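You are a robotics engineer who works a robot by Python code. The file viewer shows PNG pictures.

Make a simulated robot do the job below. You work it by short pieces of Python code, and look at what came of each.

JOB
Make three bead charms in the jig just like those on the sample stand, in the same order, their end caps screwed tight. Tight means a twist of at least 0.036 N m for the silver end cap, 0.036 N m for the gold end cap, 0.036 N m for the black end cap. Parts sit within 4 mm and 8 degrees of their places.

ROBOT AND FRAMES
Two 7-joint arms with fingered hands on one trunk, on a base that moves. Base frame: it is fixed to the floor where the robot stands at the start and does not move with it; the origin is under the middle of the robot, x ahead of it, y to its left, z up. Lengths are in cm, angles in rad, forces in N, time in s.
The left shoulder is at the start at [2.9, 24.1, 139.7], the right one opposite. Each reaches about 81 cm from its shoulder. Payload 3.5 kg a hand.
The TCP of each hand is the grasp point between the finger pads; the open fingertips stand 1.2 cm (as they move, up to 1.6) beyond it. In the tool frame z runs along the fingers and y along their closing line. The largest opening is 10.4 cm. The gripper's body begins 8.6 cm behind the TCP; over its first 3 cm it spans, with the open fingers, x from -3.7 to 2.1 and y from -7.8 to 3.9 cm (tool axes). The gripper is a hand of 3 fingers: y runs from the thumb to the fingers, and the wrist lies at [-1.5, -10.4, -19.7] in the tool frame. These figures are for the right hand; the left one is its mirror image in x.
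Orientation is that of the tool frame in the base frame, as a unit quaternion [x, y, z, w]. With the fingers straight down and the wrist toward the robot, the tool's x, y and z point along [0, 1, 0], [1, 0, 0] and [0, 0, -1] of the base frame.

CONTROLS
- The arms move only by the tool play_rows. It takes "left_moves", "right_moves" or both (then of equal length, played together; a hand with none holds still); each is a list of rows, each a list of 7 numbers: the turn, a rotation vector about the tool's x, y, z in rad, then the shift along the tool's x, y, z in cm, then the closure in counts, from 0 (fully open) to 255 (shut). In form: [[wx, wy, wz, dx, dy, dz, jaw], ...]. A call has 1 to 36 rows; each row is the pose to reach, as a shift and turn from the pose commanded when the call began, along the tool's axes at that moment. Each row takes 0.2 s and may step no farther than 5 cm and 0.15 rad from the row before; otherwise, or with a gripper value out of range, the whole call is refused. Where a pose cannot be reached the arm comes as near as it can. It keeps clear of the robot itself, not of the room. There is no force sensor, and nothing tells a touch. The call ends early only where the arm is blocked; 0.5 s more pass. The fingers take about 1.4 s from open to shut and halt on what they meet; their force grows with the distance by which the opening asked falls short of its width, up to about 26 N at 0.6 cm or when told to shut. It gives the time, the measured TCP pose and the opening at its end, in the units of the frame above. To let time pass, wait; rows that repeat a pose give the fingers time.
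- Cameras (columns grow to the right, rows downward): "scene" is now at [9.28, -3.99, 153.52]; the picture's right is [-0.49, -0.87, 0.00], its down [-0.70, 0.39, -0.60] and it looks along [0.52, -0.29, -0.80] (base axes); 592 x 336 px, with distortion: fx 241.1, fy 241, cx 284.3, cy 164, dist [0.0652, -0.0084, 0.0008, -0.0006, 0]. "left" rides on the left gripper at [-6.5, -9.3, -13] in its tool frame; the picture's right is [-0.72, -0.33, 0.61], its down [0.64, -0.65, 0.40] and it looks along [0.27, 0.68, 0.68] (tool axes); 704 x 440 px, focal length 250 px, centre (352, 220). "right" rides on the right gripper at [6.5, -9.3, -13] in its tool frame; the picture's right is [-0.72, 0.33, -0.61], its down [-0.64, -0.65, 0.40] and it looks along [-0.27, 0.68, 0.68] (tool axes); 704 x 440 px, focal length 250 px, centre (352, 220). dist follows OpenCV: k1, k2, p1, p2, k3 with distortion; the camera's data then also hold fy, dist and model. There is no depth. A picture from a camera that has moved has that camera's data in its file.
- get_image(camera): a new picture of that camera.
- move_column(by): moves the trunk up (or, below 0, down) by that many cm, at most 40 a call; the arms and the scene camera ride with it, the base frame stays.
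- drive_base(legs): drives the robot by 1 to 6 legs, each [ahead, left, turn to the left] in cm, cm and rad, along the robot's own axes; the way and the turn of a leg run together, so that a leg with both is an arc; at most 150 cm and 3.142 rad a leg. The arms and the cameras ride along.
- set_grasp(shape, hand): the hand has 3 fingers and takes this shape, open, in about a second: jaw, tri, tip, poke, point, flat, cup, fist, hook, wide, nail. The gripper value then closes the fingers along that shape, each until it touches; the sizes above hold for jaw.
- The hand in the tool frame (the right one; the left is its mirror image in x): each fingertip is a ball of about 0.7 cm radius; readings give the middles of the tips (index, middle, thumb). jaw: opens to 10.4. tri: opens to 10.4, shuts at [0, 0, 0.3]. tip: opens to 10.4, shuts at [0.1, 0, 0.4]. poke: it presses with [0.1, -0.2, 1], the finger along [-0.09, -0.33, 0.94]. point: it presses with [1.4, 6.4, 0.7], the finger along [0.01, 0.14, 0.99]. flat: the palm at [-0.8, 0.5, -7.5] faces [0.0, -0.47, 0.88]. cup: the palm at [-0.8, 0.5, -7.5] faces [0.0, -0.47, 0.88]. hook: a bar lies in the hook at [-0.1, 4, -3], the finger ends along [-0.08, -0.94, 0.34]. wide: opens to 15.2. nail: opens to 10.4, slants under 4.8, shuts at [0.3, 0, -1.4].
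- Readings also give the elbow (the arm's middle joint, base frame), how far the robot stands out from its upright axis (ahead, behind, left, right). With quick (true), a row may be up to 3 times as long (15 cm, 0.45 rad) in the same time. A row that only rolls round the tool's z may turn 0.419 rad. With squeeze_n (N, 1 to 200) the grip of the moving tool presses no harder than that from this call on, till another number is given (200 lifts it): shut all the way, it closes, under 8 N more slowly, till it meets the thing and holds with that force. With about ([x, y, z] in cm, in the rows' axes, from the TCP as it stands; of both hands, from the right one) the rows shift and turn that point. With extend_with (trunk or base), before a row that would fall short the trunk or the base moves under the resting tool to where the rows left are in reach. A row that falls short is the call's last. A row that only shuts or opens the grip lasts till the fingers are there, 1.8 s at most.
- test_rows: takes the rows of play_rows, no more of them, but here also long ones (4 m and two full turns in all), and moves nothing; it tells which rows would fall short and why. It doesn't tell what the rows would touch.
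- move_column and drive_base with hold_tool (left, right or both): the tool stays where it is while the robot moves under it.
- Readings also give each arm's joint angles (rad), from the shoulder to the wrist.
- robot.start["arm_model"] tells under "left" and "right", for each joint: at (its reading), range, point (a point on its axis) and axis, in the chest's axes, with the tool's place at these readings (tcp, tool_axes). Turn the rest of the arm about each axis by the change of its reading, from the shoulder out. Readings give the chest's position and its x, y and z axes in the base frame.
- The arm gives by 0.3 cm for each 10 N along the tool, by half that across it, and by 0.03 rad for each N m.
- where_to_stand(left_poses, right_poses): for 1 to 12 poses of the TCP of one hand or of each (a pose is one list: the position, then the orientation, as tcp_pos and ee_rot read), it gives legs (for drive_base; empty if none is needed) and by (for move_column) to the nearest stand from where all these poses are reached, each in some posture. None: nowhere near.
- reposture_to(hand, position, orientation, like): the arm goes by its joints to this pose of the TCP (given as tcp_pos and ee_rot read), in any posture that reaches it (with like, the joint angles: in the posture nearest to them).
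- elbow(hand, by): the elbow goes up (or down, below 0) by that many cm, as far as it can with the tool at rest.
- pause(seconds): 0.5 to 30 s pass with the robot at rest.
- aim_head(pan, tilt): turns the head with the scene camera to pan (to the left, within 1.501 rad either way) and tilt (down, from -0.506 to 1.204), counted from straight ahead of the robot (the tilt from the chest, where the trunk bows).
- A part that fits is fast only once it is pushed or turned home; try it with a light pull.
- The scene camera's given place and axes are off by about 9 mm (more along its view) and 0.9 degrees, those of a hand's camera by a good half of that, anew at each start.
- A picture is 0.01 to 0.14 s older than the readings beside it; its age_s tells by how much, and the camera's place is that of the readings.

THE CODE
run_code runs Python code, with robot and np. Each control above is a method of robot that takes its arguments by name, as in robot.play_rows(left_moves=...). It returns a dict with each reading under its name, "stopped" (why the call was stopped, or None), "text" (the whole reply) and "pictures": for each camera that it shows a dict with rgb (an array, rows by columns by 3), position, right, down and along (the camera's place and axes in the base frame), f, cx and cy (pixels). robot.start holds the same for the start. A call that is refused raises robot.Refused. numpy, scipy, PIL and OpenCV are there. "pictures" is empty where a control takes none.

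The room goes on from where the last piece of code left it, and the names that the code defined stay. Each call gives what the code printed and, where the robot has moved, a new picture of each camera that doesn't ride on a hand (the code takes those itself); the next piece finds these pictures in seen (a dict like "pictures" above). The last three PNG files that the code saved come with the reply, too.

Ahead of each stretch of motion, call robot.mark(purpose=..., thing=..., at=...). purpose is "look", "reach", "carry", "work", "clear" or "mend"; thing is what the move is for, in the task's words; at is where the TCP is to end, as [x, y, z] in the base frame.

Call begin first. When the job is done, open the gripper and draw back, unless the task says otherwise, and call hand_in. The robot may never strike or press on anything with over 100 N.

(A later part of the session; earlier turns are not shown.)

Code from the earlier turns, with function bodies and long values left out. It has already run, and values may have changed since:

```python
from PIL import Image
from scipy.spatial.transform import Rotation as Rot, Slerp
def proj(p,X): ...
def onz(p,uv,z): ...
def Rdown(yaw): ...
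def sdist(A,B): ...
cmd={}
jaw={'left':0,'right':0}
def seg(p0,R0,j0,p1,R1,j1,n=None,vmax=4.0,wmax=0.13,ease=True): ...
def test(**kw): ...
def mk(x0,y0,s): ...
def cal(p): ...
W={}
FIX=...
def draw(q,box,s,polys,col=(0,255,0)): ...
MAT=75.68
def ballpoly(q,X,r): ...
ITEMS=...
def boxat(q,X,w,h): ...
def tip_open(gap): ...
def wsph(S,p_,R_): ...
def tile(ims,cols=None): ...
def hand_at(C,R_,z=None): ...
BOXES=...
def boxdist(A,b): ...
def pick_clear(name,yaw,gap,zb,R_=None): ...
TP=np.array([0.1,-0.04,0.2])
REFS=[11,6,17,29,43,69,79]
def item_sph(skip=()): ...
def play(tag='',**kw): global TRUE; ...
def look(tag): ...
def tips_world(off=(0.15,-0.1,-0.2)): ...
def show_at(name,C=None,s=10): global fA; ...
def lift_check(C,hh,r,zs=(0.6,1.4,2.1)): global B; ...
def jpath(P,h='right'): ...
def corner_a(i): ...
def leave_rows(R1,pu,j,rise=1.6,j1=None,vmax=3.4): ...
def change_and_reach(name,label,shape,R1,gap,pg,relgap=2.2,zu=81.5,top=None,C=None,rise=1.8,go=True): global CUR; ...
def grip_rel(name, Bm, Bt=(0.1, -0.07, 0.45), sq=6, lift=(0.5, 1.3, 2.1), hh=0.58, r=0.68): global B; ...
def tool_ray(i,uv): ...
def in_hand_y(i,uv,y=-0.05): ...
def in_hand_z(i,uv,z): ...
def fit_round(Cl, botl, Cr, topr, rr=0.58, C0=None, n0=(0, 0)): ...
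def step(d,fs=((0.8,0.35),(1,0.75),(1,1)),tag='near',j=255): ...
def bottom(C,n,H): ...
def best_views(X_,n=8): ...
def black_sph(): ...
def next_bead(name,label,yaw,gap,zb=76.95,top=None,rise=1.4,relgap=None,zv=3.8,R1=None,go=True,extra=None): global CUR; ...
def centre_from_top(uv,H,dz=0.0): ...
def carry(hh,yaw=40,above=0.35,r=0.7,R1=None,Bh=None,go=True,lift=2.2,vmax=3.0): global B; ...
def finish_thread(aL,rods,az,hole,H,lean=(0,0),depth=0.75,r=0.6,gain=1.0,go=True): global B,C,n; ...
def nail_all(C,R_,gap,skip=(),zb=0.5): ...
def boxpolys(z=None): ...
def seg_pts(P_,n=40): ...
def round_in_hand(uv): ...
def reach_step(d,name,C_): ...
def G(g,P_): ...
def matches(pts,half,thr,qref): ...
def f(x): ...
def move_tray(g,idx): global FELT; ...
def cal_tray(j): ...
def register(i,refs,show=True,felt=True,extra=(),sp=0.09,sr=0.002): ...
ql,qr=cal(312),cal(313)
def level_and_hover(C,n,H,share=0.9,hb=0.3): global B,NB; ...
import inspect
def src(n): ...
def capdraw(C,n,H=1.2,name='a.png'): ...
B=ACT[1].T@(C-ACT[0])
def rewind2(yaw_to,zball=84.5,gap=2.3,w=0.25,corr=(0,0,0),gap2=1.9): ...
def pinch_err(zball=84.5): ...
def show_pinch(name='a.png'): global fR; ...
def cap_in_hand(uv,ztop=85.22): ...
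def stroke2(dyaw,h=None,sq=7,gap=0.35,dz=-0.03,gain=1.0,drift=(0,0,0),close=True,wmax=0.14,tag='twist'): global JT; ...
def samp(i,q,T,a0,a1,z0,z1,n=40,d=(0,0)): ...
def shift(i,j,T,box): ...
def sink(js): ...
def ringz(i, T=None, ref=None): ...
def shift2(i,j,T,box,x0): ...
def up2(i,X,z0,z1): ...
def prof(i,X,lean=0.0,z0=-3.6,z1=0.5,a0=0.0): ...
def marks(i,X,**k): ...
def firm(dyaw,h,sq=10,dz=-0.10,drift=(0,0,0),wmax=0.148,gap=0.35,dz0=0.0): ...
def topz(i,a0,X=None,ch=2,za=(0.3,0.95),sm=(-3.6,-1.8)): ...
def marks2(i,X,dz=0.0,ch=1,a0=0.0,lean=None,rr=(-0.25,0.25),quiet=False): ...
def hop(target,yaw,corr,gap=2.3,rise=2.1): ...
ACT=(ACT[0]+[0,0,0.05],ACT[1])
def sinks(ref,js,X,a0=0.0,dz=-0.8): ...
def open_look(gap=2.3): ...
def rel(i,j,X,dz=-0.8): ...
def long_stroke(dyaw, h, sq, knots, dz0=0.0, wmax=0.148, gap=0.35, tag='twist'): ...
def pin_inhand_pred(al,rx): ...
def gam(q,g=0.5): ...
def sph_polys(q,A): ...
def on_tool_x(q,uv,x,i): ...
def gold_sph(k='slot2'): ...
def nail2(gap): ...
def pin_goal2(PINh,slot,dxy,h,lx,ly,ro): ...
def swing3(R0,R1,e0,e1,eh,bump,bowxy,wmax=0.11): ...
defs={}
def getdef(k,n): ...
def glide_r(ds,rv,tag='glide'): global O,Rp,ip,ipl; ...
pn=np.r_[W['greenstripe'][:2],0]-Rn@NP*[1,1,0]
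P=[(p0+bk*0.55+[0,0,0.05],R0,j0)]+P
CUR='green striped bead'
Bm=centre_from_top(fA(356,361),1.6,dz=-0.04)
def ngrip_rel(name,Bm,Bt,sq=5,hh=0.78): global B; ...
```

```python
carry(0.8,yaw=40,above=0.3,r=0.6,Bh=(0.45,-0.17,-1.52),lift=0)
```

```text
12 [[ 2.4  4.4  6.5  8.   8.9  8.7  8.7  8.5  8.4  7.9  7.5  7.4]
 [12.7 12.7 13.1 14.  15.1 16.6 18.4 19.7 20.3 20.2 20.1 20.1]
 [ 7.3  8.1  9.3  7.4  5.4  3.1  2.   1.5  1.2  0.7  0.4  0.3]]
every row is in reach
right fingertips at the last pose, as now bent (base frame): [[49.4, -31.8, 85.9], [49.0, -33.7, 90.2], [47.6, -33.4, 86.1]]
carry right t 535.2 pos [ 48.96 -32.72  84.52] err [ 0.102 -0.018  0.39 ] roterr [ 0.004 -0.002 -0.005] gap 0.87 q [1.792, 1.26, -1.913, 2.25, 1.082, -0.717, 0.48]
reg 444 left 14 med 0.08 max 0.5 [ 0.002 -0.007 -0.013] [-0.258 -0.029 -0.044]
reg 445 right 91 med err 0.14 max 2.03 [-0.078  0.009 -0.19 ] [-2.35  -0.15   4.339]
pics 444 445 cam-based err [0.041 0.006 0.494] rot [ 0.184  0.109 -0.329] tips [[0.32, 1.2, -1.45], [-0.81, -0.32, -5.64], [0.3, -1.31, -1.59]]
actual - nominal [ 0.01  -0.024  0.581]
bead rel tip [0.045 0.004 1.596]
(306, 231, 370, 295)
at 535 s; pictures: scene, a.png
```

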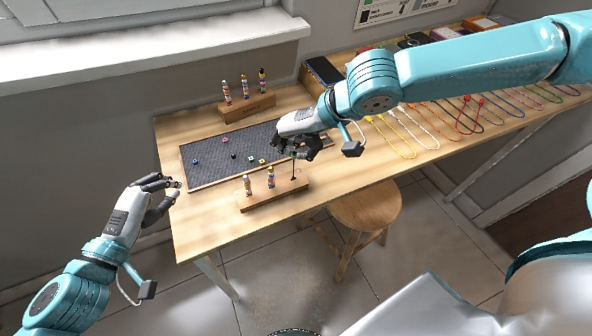

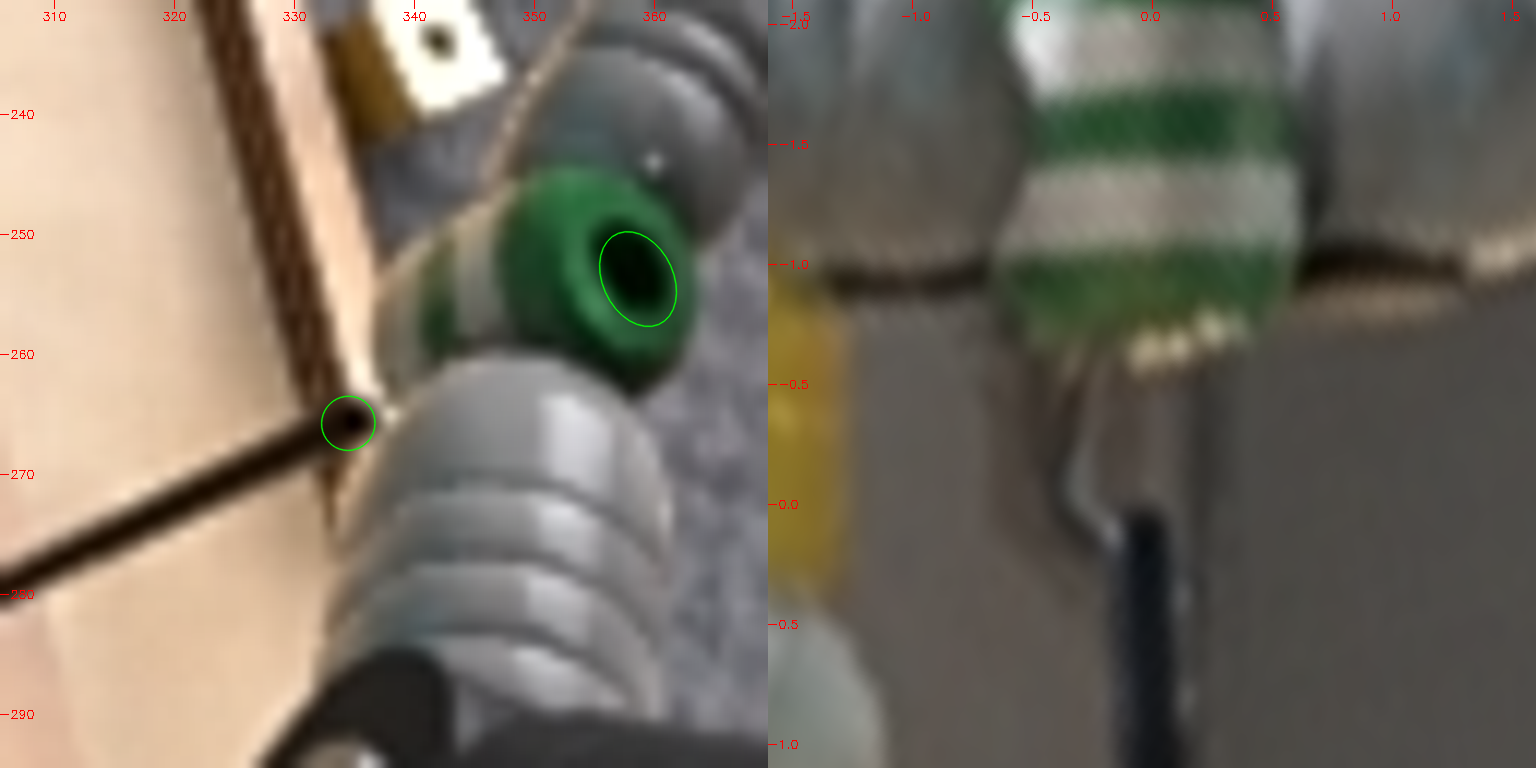

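```python
finish_thread(-0.05,[(100,543),(250,468)],(-0.01,0.72),(633,271),1.6,lean=(-1.5,0),depth=0.85)
```

```text
tip moved [0.047 0.014] rel slot [0.38 0.02 7.2 ]
centre rel tip [-0.02  0.03  1.62] n [0.025 0.007 1.   ] res [-0.3  1.3 -0.5  0.3] in hand [ 0.493 -0.158 -1.544]
bottom rel tip [-0.04  0.02  0.82]
thread right t 536.3 pos [ 48.8  -32.93  82.82] err [-0.132 -0.229  0.331] roterr [ 0.001 -0.002  0.   ] gap 0.88 q [1.745, 1.248, -1.922, 2.229, 1.025, -0.682, 0.501]
reg 446 left 14 med 0.15 max 1.42 [-0.004 -0.006 -0.018] [-0.201  0.184 -0.101]
reg 447 right 78 med err 0.19 max 2.89 [-0.074 -0.156 -0.099] [-0.626  0.604  6.376]
pics 446 447 cam-based err [-0.059 -0.016  0.338] rot [ 0.211 -0.001 -0.149] tips [[0.25, 1.04, -1.42], [-0.81, -0.27, -5.68], [0.3, -1.31, -1.59]]
actual - nominal [-0.057 -0.02   0.454]
asked [ 0.04 -0.02 -1.67] moved [-0.03 -0.02 -1.8 ]
bead rel tip [-0.046  0.004 -0.176]
(323, 222, 387, 286)
at 536 s; pictures: scene, a.png
```

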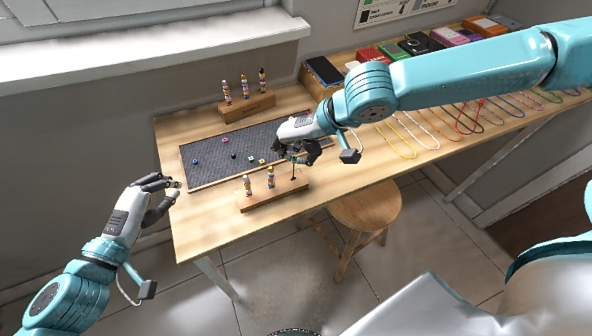

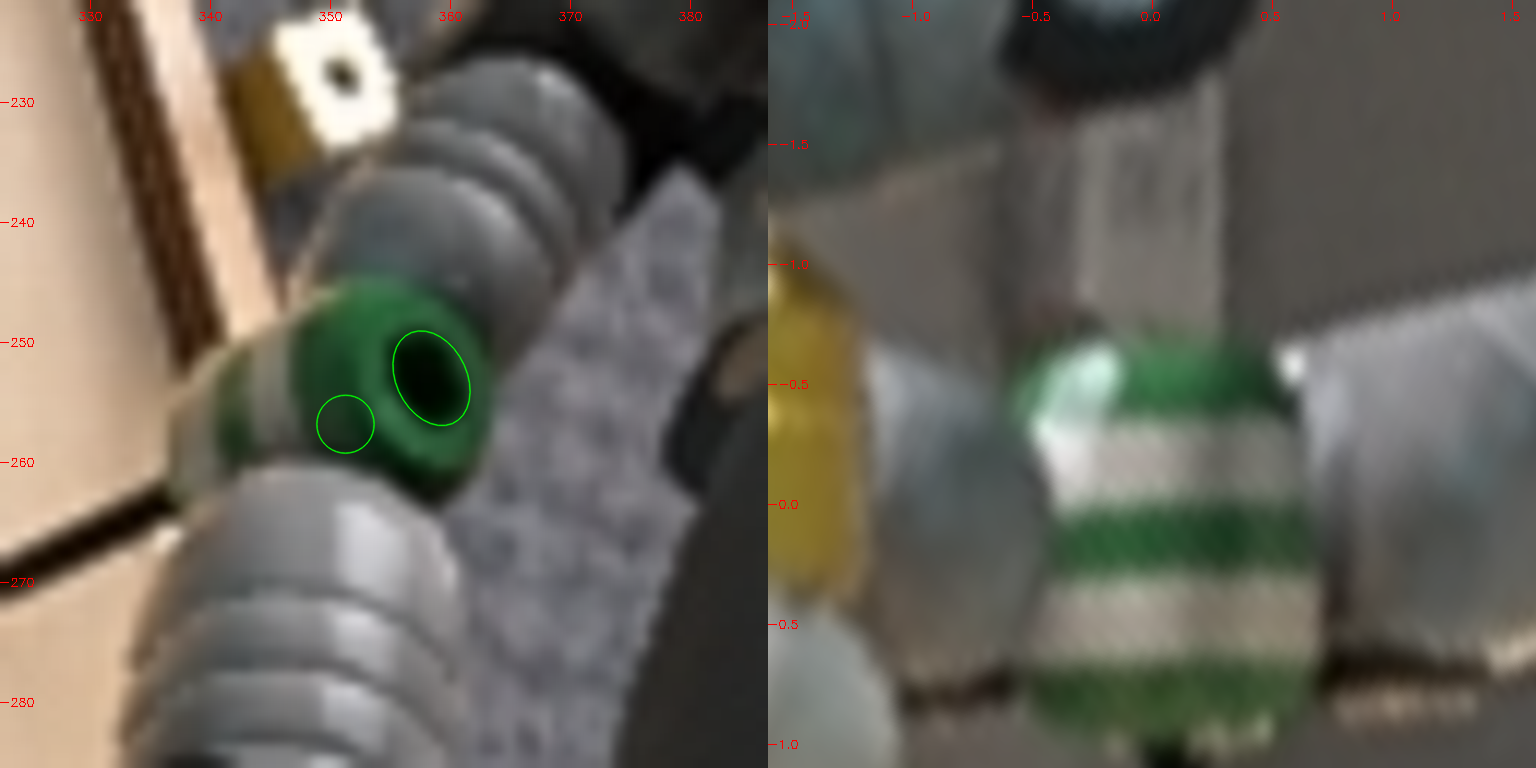

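```python
print(BOXES);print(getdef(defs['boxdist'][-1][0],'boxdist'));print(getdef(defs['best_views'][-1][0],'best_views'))
for y_ in range(-25,151,10): print(y_,nail_all(W['redround2'],Rdown(y_),2.0,['redround2'],zb=0.72),pick_clear('redround2',y_,1.9,76.4))
print(best_views(W['redround2']))
def show_item(pairs,s=12,h=64,name='a.png'):
    ims=[]
    for i,k in pairs:
        q=cal_tray(i) if i<308 else cal(i);C_=np.r_[W[k][:2],MAT+0.62];pl=[]
        for b in boxpolys():
            S_=seg_pts(b,200);S_=S_[np.linalg.norm(S_[:,:2]-C_[:2],axis=1)<4]
            if len(S_): pl+=[np.atleast_2d(u_) for u_ in proj(q,S_)]
        ims.append(draw(gam(q,0.75),boxat(q,C_,h,h),s,[ballpoly(q,C_,0.68)]+pl))
    Image.fromarray(tile(ims)).save(name)
bv=best_views(W['redround2'])
```

```text
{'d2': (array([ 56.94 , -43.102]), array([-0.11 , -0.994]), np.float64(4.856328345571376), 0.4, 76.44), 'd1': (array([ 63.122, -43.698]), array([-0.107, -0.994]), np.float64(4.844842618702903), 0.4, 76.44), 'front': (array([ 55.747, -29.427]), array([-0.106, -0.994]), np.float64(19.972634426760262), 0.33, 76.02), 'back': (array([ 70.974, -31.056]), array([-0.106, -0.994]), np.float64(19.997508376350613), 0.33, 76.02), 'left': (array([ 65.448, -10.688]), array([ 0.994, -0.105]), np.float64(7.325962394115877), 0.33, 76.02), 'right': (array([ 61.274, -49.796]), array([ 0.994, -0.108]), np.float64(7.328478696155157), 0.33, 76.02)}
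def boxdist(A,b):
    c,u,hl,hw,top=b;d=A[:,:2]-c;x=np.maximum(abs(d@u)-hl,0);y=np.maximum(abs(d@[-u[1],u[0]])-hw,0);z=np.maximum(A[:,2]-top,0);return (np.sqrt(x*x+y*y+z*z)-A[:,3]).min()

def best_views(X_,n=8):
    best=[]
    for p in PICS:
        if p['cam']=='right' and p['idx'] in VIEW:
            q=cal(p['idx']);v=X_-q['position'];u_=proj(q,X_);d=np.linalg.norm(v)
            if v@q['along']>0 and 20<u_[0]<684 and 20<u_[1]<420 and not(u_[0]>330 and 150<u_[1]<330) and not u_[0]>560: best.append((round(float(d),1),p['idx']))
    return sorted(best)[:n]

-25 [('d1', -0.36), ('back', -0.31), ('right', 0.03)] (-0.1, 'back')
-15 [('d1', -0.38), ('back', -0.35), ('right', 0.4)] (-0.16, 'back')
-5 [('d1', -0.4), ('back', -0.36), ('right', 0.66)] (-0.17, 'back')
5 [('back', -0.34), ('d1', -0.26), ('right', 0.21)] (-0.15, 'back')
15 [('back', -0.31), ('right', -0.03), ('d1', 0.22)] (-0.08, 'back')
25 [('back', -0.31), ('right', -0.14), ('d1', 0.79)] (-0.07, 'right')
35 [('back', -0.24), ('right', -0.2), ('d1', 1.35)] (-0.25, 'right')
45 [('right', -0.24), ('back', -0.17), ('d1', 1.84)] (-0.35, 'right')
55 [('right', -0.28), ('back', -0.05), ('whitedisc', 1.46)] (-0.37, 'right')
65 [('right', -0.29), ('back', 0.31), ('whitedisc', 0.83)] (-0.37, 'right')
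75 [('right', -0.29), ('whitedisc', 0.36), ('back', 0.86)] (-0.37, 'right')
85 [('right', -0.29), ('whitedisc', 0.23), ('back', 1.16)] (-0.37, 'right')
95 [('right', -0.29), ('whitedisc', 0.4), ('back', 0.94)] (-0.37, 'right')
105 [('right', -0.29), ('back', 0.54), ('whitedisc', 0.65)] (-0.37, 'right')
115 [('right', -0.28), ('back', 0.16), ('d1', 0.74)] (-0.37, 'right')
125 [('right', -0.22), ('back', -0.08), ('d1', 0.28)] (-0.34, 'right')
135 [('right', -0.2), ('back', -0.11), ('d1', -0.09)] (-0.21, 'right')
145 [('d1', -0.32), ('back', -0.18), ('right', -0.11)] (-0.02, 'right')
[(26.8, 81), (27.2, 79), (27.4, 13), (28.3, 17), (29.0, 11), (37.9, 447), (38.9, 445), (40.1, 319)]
at 536 s; pictures: none, as the robot has not moved
```

```python
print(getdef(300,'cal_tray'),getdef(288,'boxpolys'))
def show_item(pairs,s=12,h=64,name='a.png'):
    ims=[]
    for i,k in pairs:
        q=cal_tray(i);C_=np.r_[W[k][:2],MAT+0.62];pl=[]
        for b in boxpolys():
            S_=seg_pts(b,200);S_=S_[np.linalg.norm(S_[:,:2]-C_[:2],axis=1)<4]
            if len(S_): pl+=[np.atleast_2d(u_) for u_ in proj(q,S_)]
        ims.append(draw(gam(q,0.75),boxat(q,C_,h,h),s,[ballpoly(q,C_,0.68)]+pl))
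    Image.fromarray(np.vstack([np.hstack(ims[k:k+2]) for k in range(0,len(ims),2)])).save(name)
show_item([(81,'redround2'),(13,'redround2'),(447,'redround2'),(17,'redround2')],s=14,h=56)
print([(i,cal(i)['position'].round(1).tolist()) for i in(81,13,447,17)])
```

```text
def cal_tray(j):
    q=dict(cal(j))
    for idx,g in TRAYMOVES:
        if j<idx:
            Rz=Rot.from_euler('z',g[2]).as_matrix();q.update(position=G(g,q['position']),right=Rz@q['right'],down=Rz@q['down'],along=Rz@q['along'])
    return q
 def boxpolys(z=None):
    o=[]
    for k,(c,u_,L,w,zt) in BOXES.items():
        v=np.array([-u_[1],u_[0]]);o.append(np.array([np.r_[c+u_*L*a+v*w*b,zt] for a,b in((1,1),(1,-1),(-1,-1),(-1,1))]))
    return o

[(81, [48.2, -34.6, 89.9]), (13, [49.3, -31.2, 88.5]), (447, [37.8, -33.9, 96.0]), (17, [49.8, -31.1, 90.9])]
at 536 s; pictures: a.png
```

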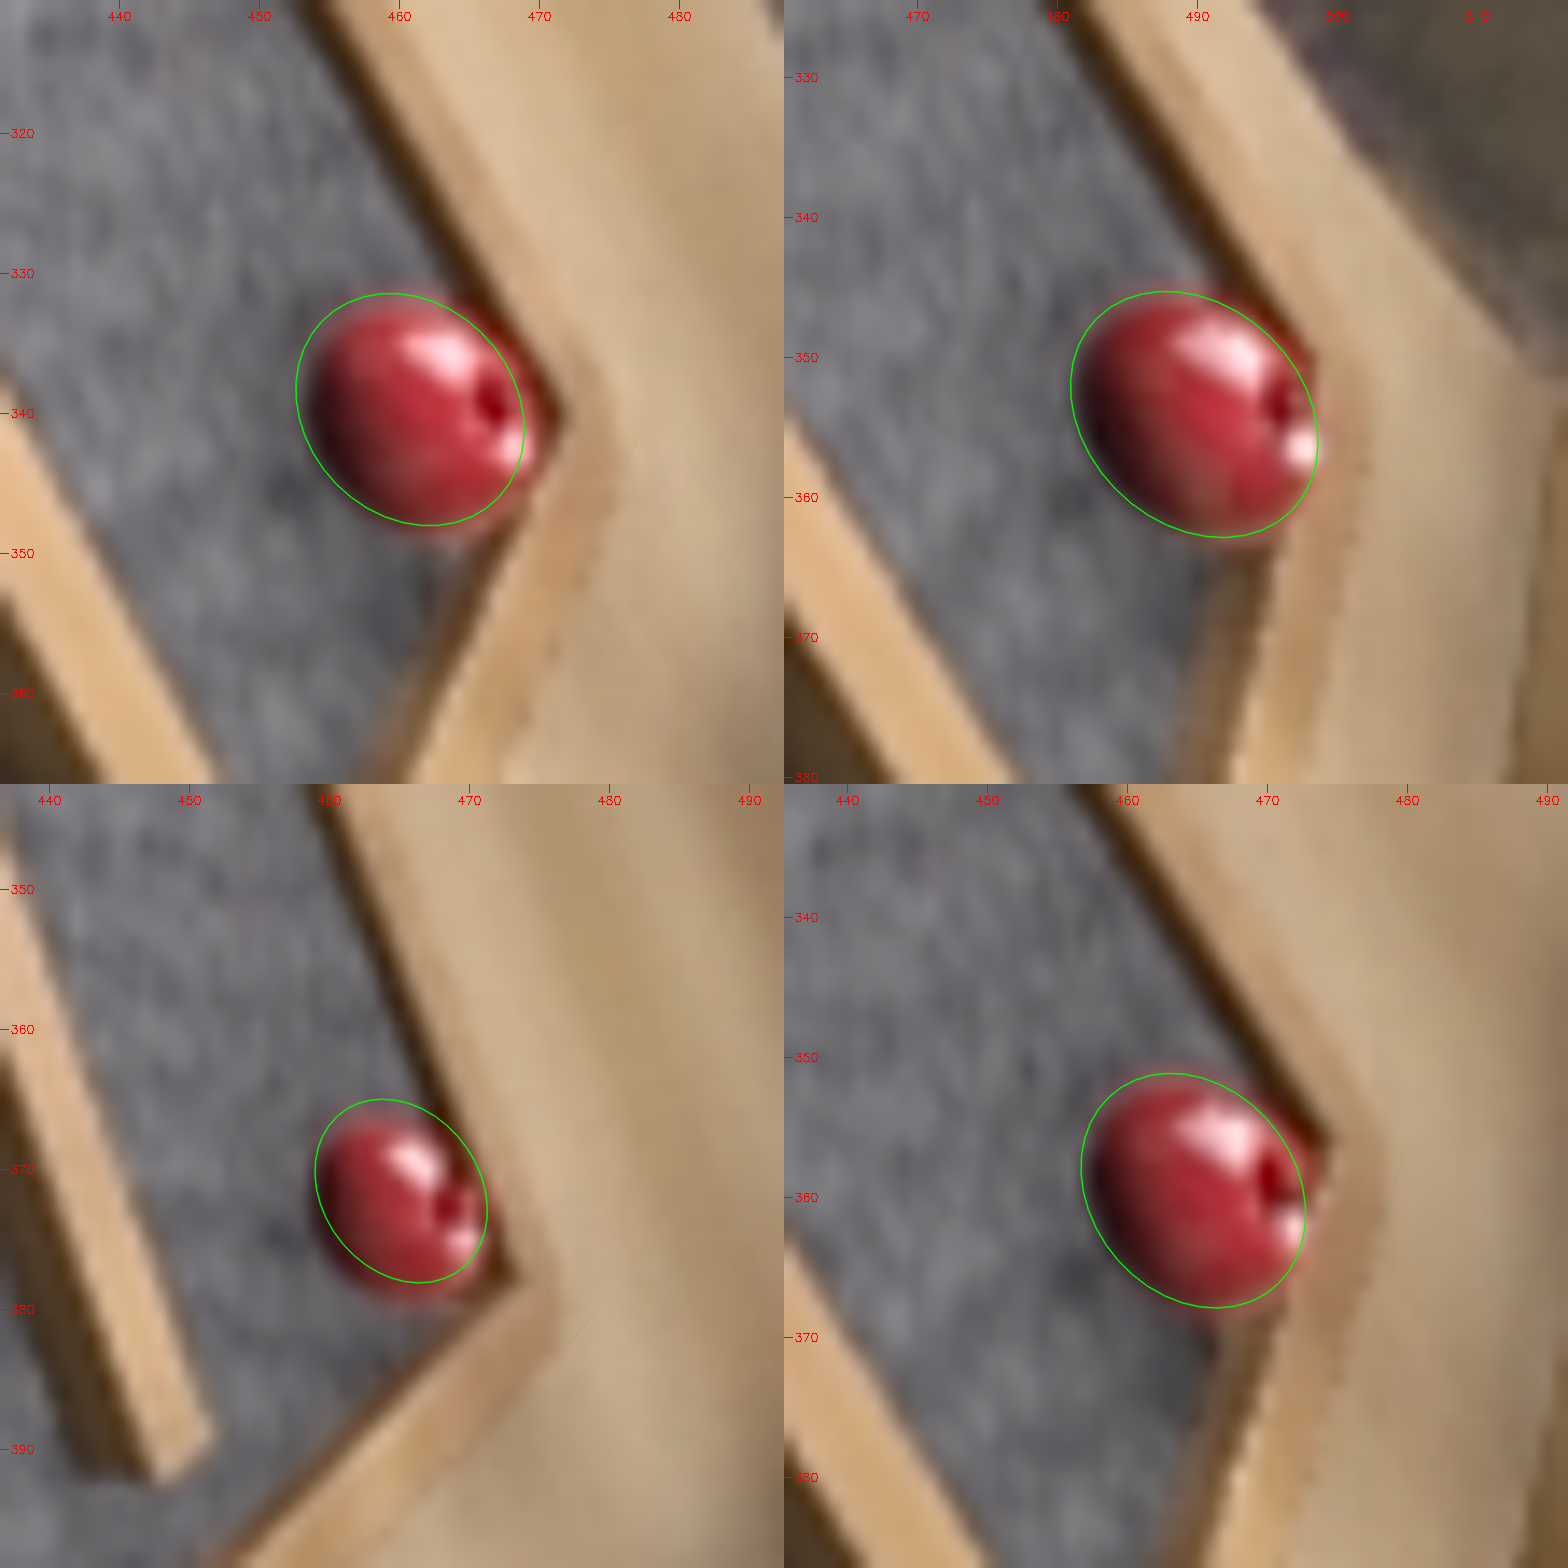

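```python
print(tip_open(1.7)[[0,1,2,3,4,5,6,7,8,9,20,21,22,23,24,25,26]].round(2))
# fresh place from the current picture (tray already moved), hole at the top
for i,uv in((447,mk(437,343,14)(450,1205-784)),(81,mk(432,311,14)(490,402)),(13,mk(461,325,14)(1280-784,402)),(17,mk(436,331,14)(1270-784,1185-784))):
    q=cal_tray(i);print(i,boxat(q,np.r_[W['redround2'][:2],MAT+0.62],56,56),onz(q,uv,MAT+1.2))
def tip_all(C,R_,gap,zb,skip=(),dy=0):
    p_=np.r_[C[:2],MAT+zb]-R_@(TP-[0,dy,0]);A=wsph(tip_open(gap),p_,R_)
    d={k:boxdist(A,b) for k,b in BOXES.items()};d.update({k:sdist(A,item_sph([j for j in ITEMS if j!=k])) for k in ITEMS if k not in skip});d['mat']=(A[:,2]-A[:,3]).min()-MAT
    return [(k,round(float(d[k]),2)) for k in sorted(d,key=d.get)[:4]]
for y_ in(-35,-25,-15,-5):
    for t_ in(0,6):
        R_=Rdown(y_)@Rot.from_euler('x',-t_,degrees=True).as_matrix();print(y_,t_,tip_all(W['redround2'],R_,1.7,0.8,['redround2']))
for y_ in(-35,-25):
    R_=Rdown(y_);pg=hand_at(W['redround2'],R_,76.1);P=leave_rows(R_,np.r_[pg[:2],81],200,2.0)+seg(np.r_[pg[:2],81],R_,200,pg,R_,200,n=2);test(right=P);print(jpath(P)[-1].round(2))
```

```text
[[ 0.1   1.55  0.4   0.7 ]
 [ 0.12  1.9   0.    0.72]
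 [ 0.15  2.25 -0.4   0.72]
 [ 0.18  2.6  -0.8   0.75]
 [ 0.2   2.96 -1.2   0.75]
 [ 0.2   2.93 -1.2   0.75]
 [ 0.25  3.26 -1.7   0.78]
 [ 0.3   3.58 -2.2   0.8 ]
 [ 0.35  3.91 -2.7   0.82]
 [ 0.4   4.24 -3.2   0.85]
 [-1.2   3.5  -3.    0.8 ]
 [-1.12  2.62 -3.05  0.8 ]
 [-1.05  1.75 -3.1   0.8 ]
 [-0.98  0.88 -3.15  0.8 ]
 [-0.9   0.   -3.2   0.8 ]
 [ 0.1  -1.55  0.4   0.7 ]
 [ 0.12 -2.04 -0.05  0.72]]
447 (437, 343, 493, 399) [ 66.429 -48.641  76.88 ]
81 (432, 311, 488, 367) [ 66.671 -48.646  76.88 ]
13 (461, 325, 517, 381) [ 66.69  -48.594  76.88 ]
17 (436, 331, 492, 387) [ 66.675 -48.617  76.88 ]
-35 0 [('mat', -0.1), ('right', -0.02), ('back', 0.02), ('d1', 0.68)]
-35 6 [('mat', -0.26), ('right', 0.05), ('back', 0.08), ('d1', 0.38)]
-25 0 [('mat', -0.1), ('back', -0.09), ('right', 0.22), ('d1', 0.54)]
-25 6 [('mat', -0.26), ('back', -0.01), ('d1', 0.23), ('right', 0.27)]
-15 0 [('back', -0.15), ('mat', -0.1), ('d1', 0.46), ('right', 0.48)]
-15 6 [('mat', -0.26), ('back', -0.06), ('d1', 0.14), ('right', 0.52)]
-5 0 [('back', -0.16), ('mat', -0.1), ('d1', 0.44), ('right', 0.68)]
-5 6 [('mat', -0.26), ('back', -0.07), ('d1', 0.11), ('right', 0.66)]
every row is in reach
right fingertips at the last pose, as now bent (base frame): [[67.7, -49.1, 78.1], [66.0, -49.3, 82.4], [65.8, -47.8, 78.3]]
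[ 1.57  0.87 -1.81  1.42  0.78 -1.01  1.53]
every row is in reach
right fingertips at the last pose, as now bent (base frame): [[67.8, -49.0, 78.1], [66.1, -49.4, 82.4], [65.7, -48.0, 78.3]]
[ 1.57  0.92 -1.83  1.43  0.8  -0.88  1.37]
at 536 s; pictures: scene
```

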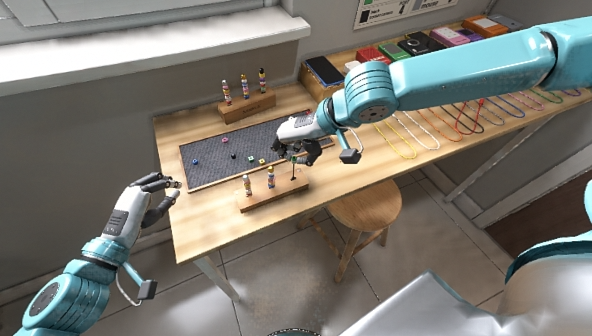

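```python
W['redround2'][:2]=[66.66,-48.62];ITEMS['redround2']=W['redround2'];Rr=Rdown(-30)
change_and_reach('redround2','red round bead','tip',Rr,1.75,hand_at(W['redround2'],Rr,77.0),top=1.2,relgap=1.9,rise=1.6,zu=80.5)
```

```text
12 [[ 7.1  7.4  7.4  8.6  8.5  8.4  8.1  7.6  6.9  6.1  5.4  5.1]
 [19.9 21.3 23.2 25.2 27.4 28.8 28.3 28.  28.  28.4 29.  29.3]
 [ 0.6  1.9  3.8  5.3  6.7  7.5  7.3  7.   6.6  5.2  4.5  4.4]]
open [ 3.4 29.3  5.2]
every row is in reach
right fingertips at the last pose, as now bent (base frame): [[67.7, -49.0, 79.0], [66.0, -49.3, 83.3], [65.7, -47.9, 79.2]]
release right t 537.9 pos [ 48.81 -32.95  82.85] err [-0.109 -0.25   0.386] roterr [-0.003 -0.004  0.003] gap 1.85 q [1.747, 1.248, -1.922, 2.229, 1.025, -0.682, 0.501]
over right t 540.8 pos [ 66.59 -48.74  81.04] err [-0.055 -0.013  0.54 ] roterr [0.002 0.001 0.004] gap 1.85 q [1.691, 0.944, -1.845, 1.515, 0.86, -1.023, 1.405]
reach right t 545.5 pos [ 66.66 -48.82  77.73] err [ 0.015 -0.093  0.53 ] roterr [-0.001  0.002  0.004] gap 1.69 q [1.614, 0.909, -1.845, 1.45, 0.812, -0.962, 1.438]
reg 448 left 14 med 0.09 max 0.52 [-0.005 -0.011 -0.021] [-0.477 -0.072  0.285]
reg 449 right 4 med err 1.76 max 2.61 [ 0.136 -0.028 -0.07 ] [ 1.048  0.817 -1.537]
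pics 448 449 cam-based err [-0.009 -0.053  0.595] rot [-0.23   0.065  0.375] tips [[0.0, 1.55, 0.37], [-0.85, -0.41, -4.65], [0.05, -1.73, 0.3]]
actual - nominal [-0.02  -0.057  0.686]
tips [[ 67.974 -49.461  77.596]
 [ 65.148 -47.796  77.663]] mid rel [-0.099 -0.008  0.749]
at 545 s; pictures: scene, a.png
```

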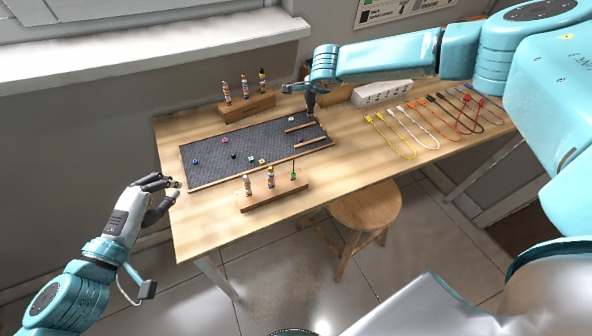

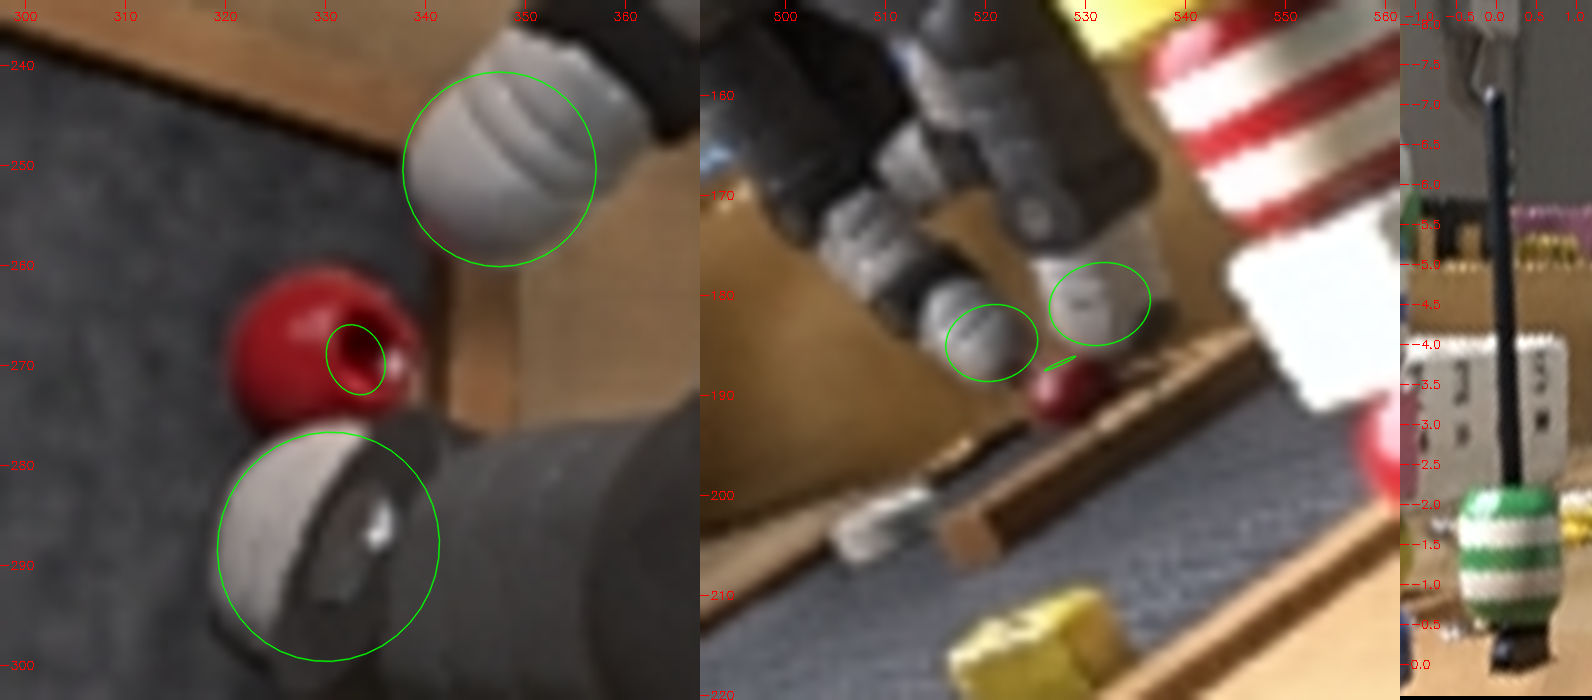

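```python
tw=tips_world((0.07,-0.05,-0.17));C_=np.r_[W['redround2'][:2],MAT+0.62]
def bpl(q,ks=None):
    pl=[]
    for k,b in zip(BOXES,boxpolys()):
        S_=seg_pts(b,60);v=S_-q['position'];S_=S_[(v@q['along']>3)]
        pl.append(proj(q,S_))
    return pl
Image.fromarray(draw(gam(qr,0.7),(100,100,440,400),4,bpl(qr))).save('a.png')
Image.fromarray(draw(ql,(505,168,545,200),32,[ballpoly(ql,t,0.7) for t in tw]+[ballpoly(ql,C_,0.68)])).save('b.png');print(REFS)
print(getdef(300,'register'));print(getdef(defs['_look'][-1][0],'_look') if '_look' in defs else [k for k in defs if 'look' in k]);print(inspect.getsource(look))
```

```text
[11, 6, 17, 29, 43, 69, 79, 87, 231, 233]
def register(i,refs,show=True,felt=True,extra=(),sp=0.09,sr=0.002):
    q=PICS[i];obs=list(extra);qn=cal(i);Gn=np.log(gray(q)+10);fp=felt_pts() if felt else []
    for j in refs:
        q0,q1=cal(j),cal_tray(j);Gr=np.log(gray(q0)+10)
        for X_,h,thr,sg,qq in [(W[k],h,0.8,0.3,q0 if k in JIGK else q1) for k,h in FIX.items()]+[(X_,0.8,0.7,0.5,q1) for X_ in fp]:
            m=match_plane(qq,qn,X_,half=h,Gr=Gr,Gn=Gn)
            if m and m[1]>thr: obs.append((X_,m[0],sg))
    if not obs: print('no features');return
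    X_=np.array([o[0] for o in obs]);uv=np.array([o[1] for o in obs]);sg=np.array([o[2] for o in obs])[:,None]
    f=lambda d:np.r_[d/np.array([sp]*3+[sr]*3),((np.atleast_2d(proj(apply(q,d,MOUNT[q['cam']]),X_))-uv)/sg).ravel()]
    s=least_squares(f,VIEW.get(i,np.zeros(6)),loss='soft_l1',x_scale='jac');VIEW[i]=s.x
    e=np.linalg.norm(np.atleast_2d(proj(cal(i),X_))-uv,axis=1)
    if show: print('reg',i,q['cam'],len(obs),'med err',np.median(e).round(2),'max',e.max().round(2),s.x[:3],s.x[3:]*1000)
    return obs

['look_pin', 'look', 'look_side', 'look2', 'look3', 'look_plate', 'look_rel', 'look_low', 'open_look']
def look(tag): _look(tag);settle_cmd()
at 545 s; pictures: a.png, b.png
```

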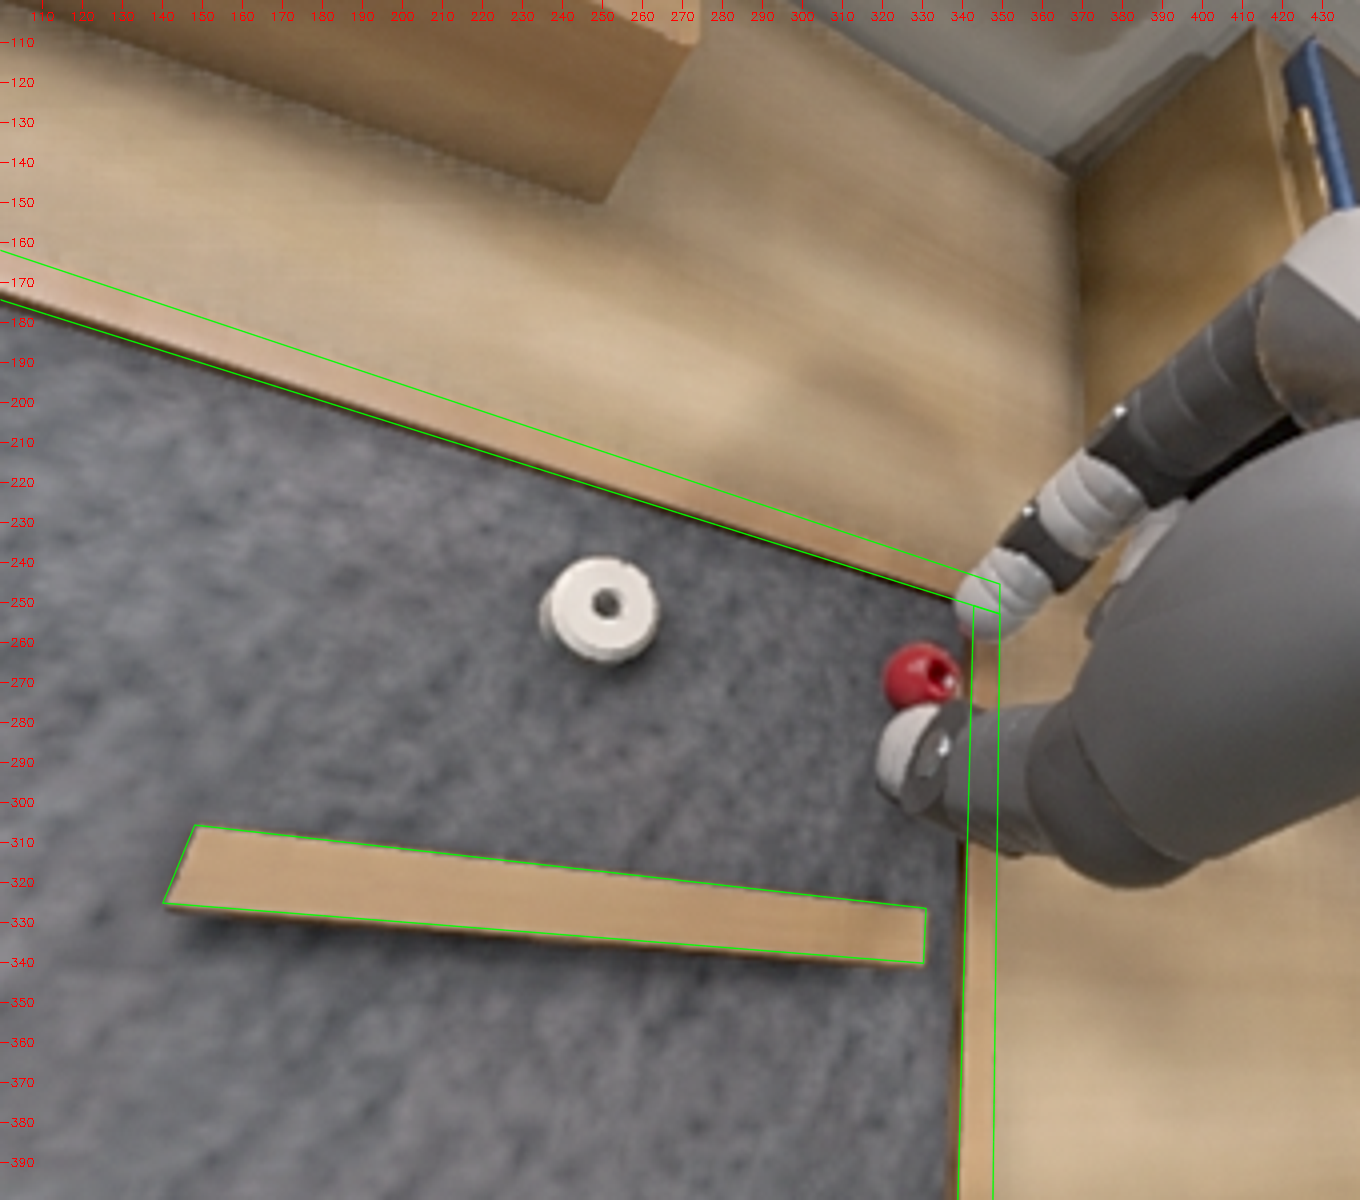

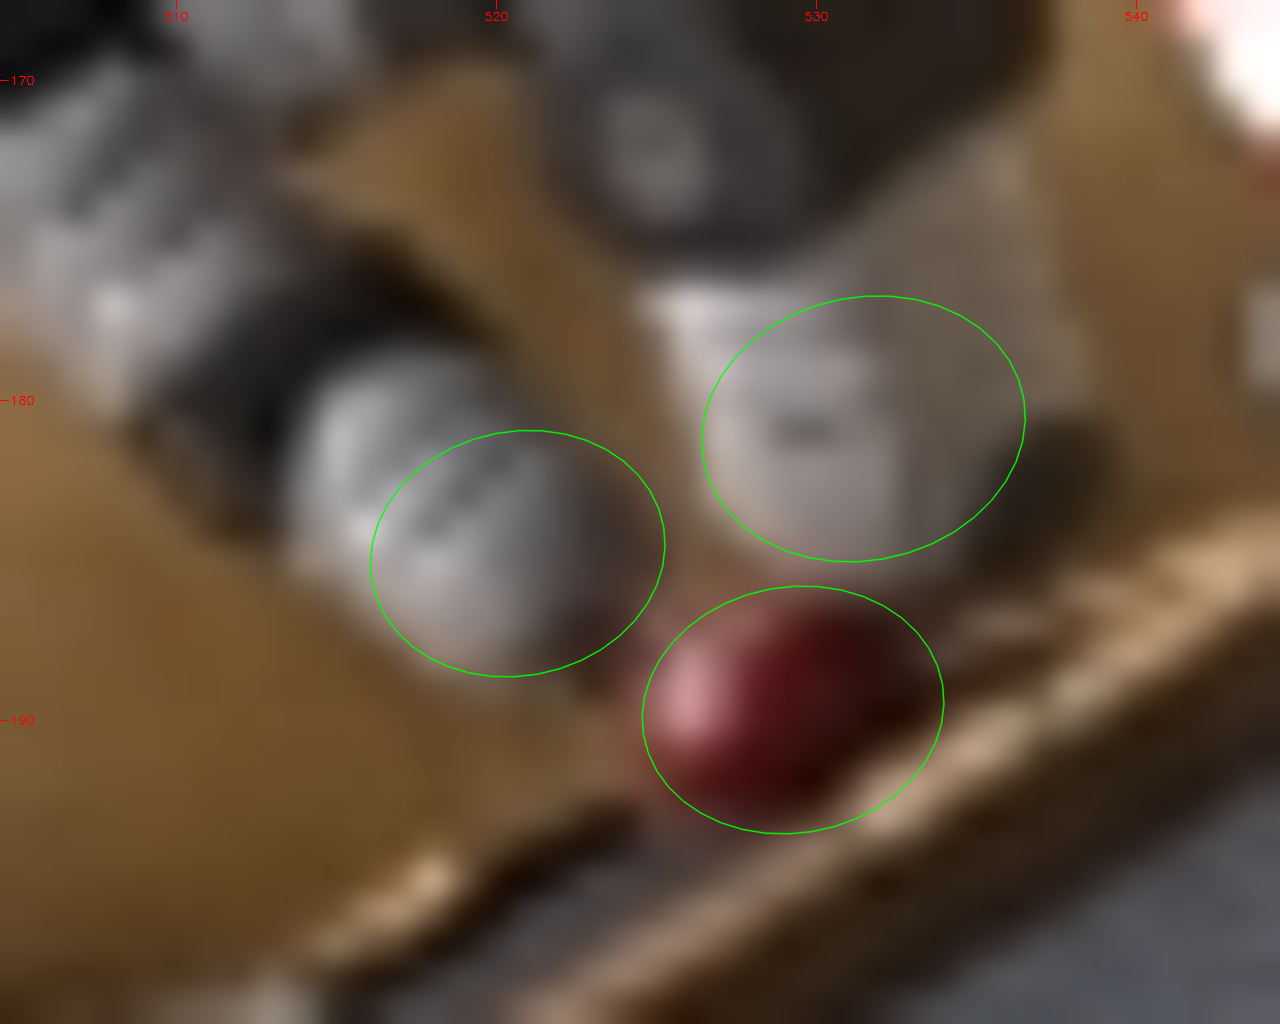

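```python
Bm,Xw=round_in_hand(fA(328,367));d=Xw+[0,0,0.5]-(ACT[0]+ACT[1]@np.array([0.09,-0.04,0.33]))
REFS0=list(REFS);REFS[:]=[449]+REFS0[:2]
reach_step(d,'redround2',Xw+[0,0,0.58])
```

```text
at [ 66.78 -48.78  76.3 ] in hand [0.08 0.12 1.49]
near right t 546.3 pos [ 66.89 -48.78  77.08] err [0.102 0.05  0.498] roterr [ 0.003  0.001 -0.002] gap 1.69 q [1.599, 0.901, -1.845, 1.431, 0.806, -0.948, 1.442]
reg 450 left 14 med 0.12 max 0.4 [-0.015 -0.026 -0.04 ] [-0.586 -0.195  0.918]
reg 451 right 10 med err 0.07 max 0.19 [ 0.065 -0.    -0.07 ] [ 0.107  0.185 -0.465]
pics 450 451 cam-based err [-0.049  0.021  0.517] rot [ 0.056  0.011 -0.022] tips [[0.0, 1.55, 0.37], [-0.85, -0.41, -4.65], [0.05, -1.73, 0.3]]
actual - nominal [-0.053  0.009  0.654]
asked [ 0.14 -0.1  -0.66] moved [ 0.1  -0.03 -0.7 ]
tips [[ 68.078 -49.491  76.899]
 [ 65.252 -47.825  76.968]] mid rel [-0.117  0.121  0.053]
at 546 s; pictures: scene, a.png
```

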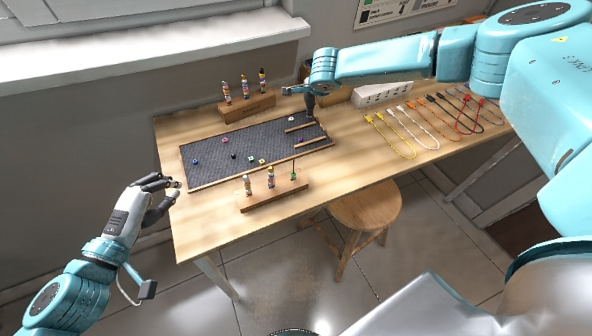

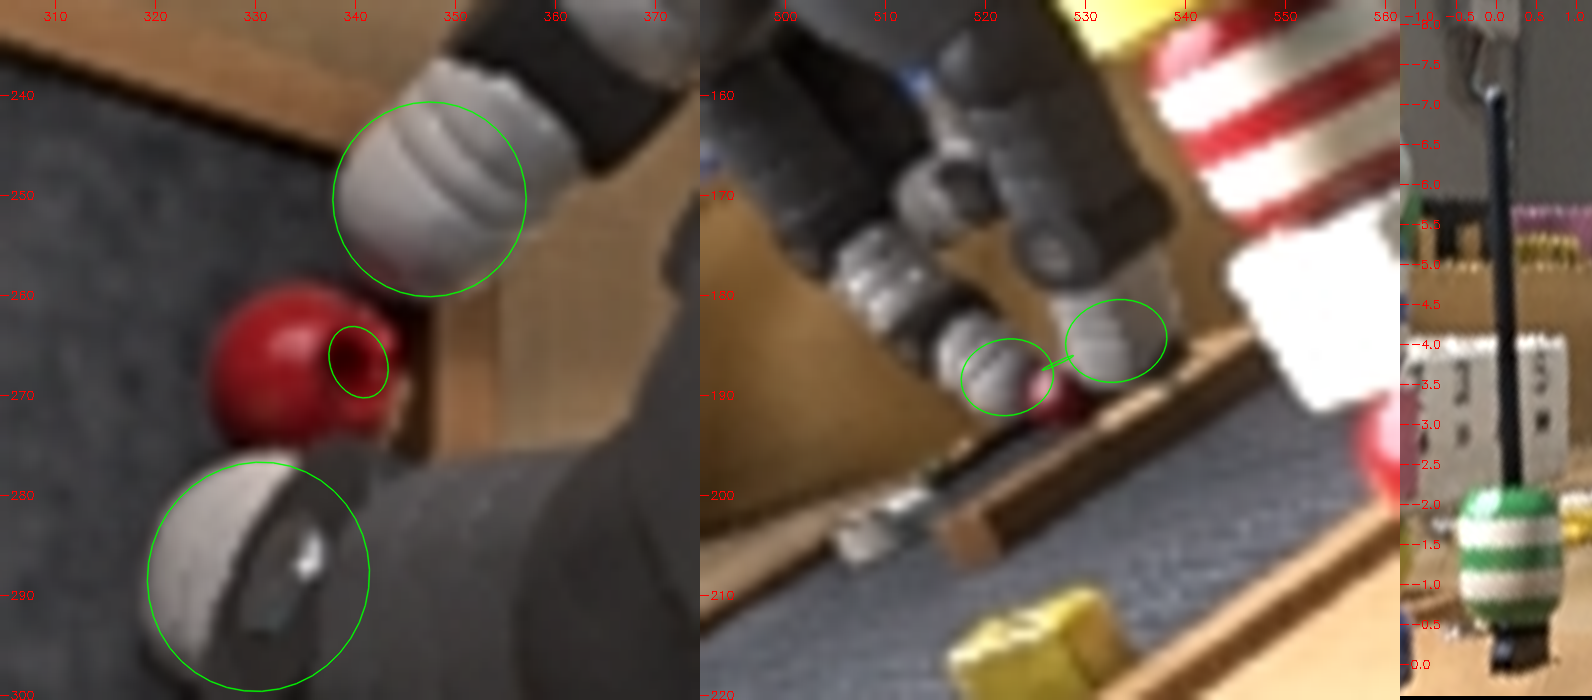

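```python
Bm,Xw=round_in_hand(fA(308,382));Cg=grip_rel('redround2',Bm,Bt=(0.09,-0.03,0.31),sq=5)
```

```text
at [ 66.8  -48.76  76.3 ] in hand [0.08 0.03 0.8 ]
move [ 0.041 -0.041 -0.488]
grip right t 547.7 pos [ 66.97 -48.96  76.7 ] err [ 0.147 -0.102  0.613] roterr [ 0.001 -0.005 -0.003] gap 0.5 q [1.592, 0.894, -1.841, 1.415, 0.799, -0.937, 1.443]
reg 452 left 13 med 0.12 max 0.36 [-0.001 -0.028 -0.05 ] [-0.517 -0.267  0.656]
reg 453 right 9 med err 0.13 max 0.17 [ 0.04  -0.023 -0.106] [ 0.438  0.012 -0.66 ]
pics 452 453 cam-based err [ 0.16  -0.09   0.792] rot [ 0.001 -0.261 -0.06 ] tips [[0.04, 1.06, 0.54], [-0.91, -0.39, -4.89], [0.1, -1.29, 0.3]]
actual - nominal [ 0.15  -0.088  0.923]
in hand [ 0.074 -0.257  0.578]
tips [[ 67.916 -49.354  76.513]
 [ 65.904 -48.137  76.743]] mid rel [ 0.111  0.013 -0.252]
at 548 s; pictures: scene, a.png
```

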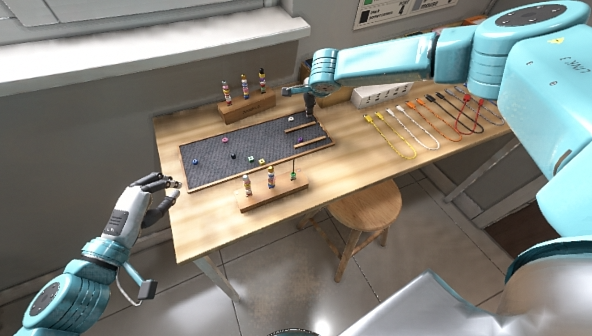

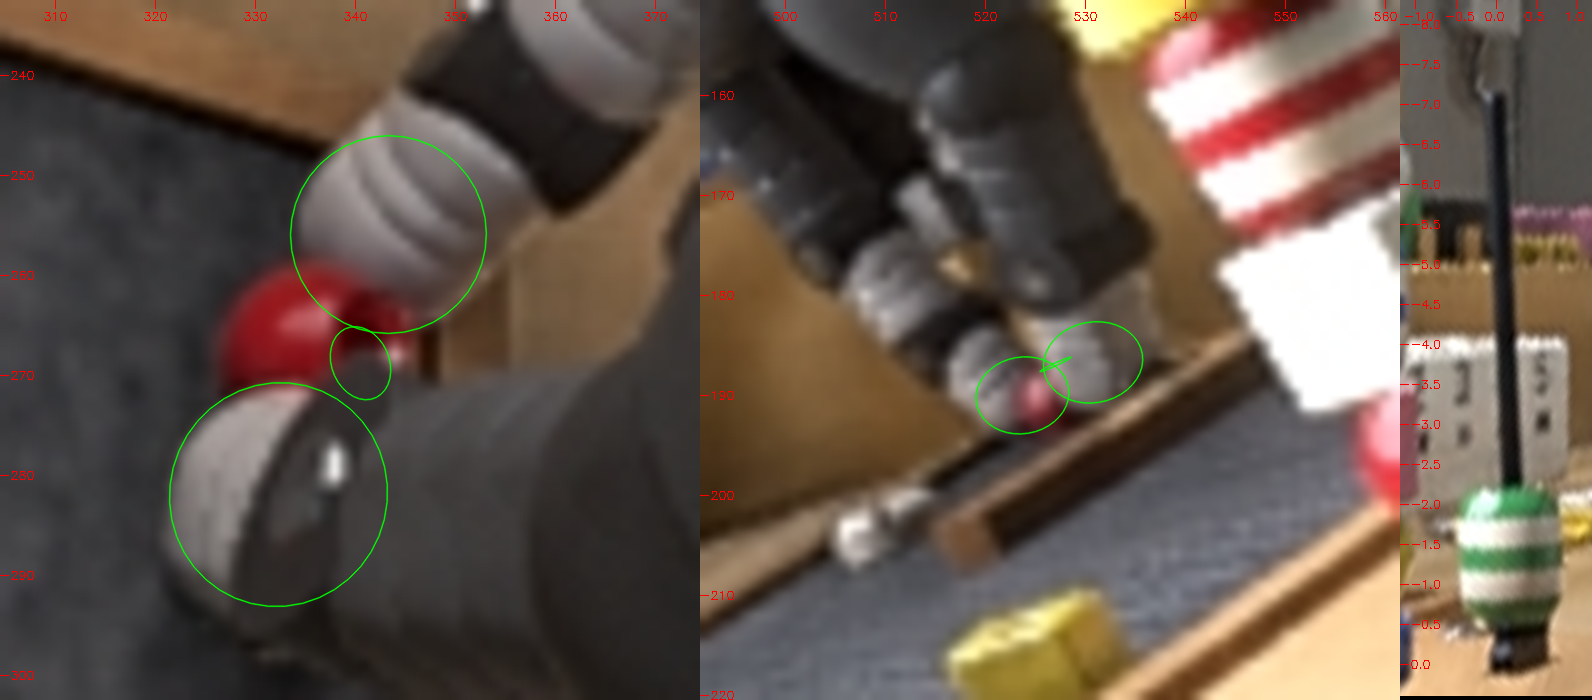

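```python
lift_check(ACT[0]+ACT[1]@np.array([0.12,-0.12,0.5]),0.58,0.68)
```

```text
[ 0.12 -0.12  0.5 ]
lift right t 548.9 pos [ 66.97 -48.95  78.63] err [ 0.107 -0.073  0.389] roterr [0.    0.004 0.002] gap 0.38 q [1.623, 0.916, -1.826, 1.454, 0.827, -0.977, 1.412]
reg 454 left 13 med 0.1 max 0.54 [-0.021 -0.014 -0.031] [-0.549 -0.13   0.542]
reg 455 right 10 med err 0.12 max 0.27 [ 0.161  0.028 -0.047] [-0.164  0.439 -0.569]
pics 454 455 cam-based err [ 0.009 -0.041  0.431] rot [0.099 0.268 0.093] tips [[0.08, 1.0, 0.51], [-0.96, -0.35, -5.64], [-0.06, -1.21, 0.38]]
actual - nominal [ 0.039 -0.059  0.616]
(304, 236, 368, 300)
at 549 s; pictures: scene, a.png
```

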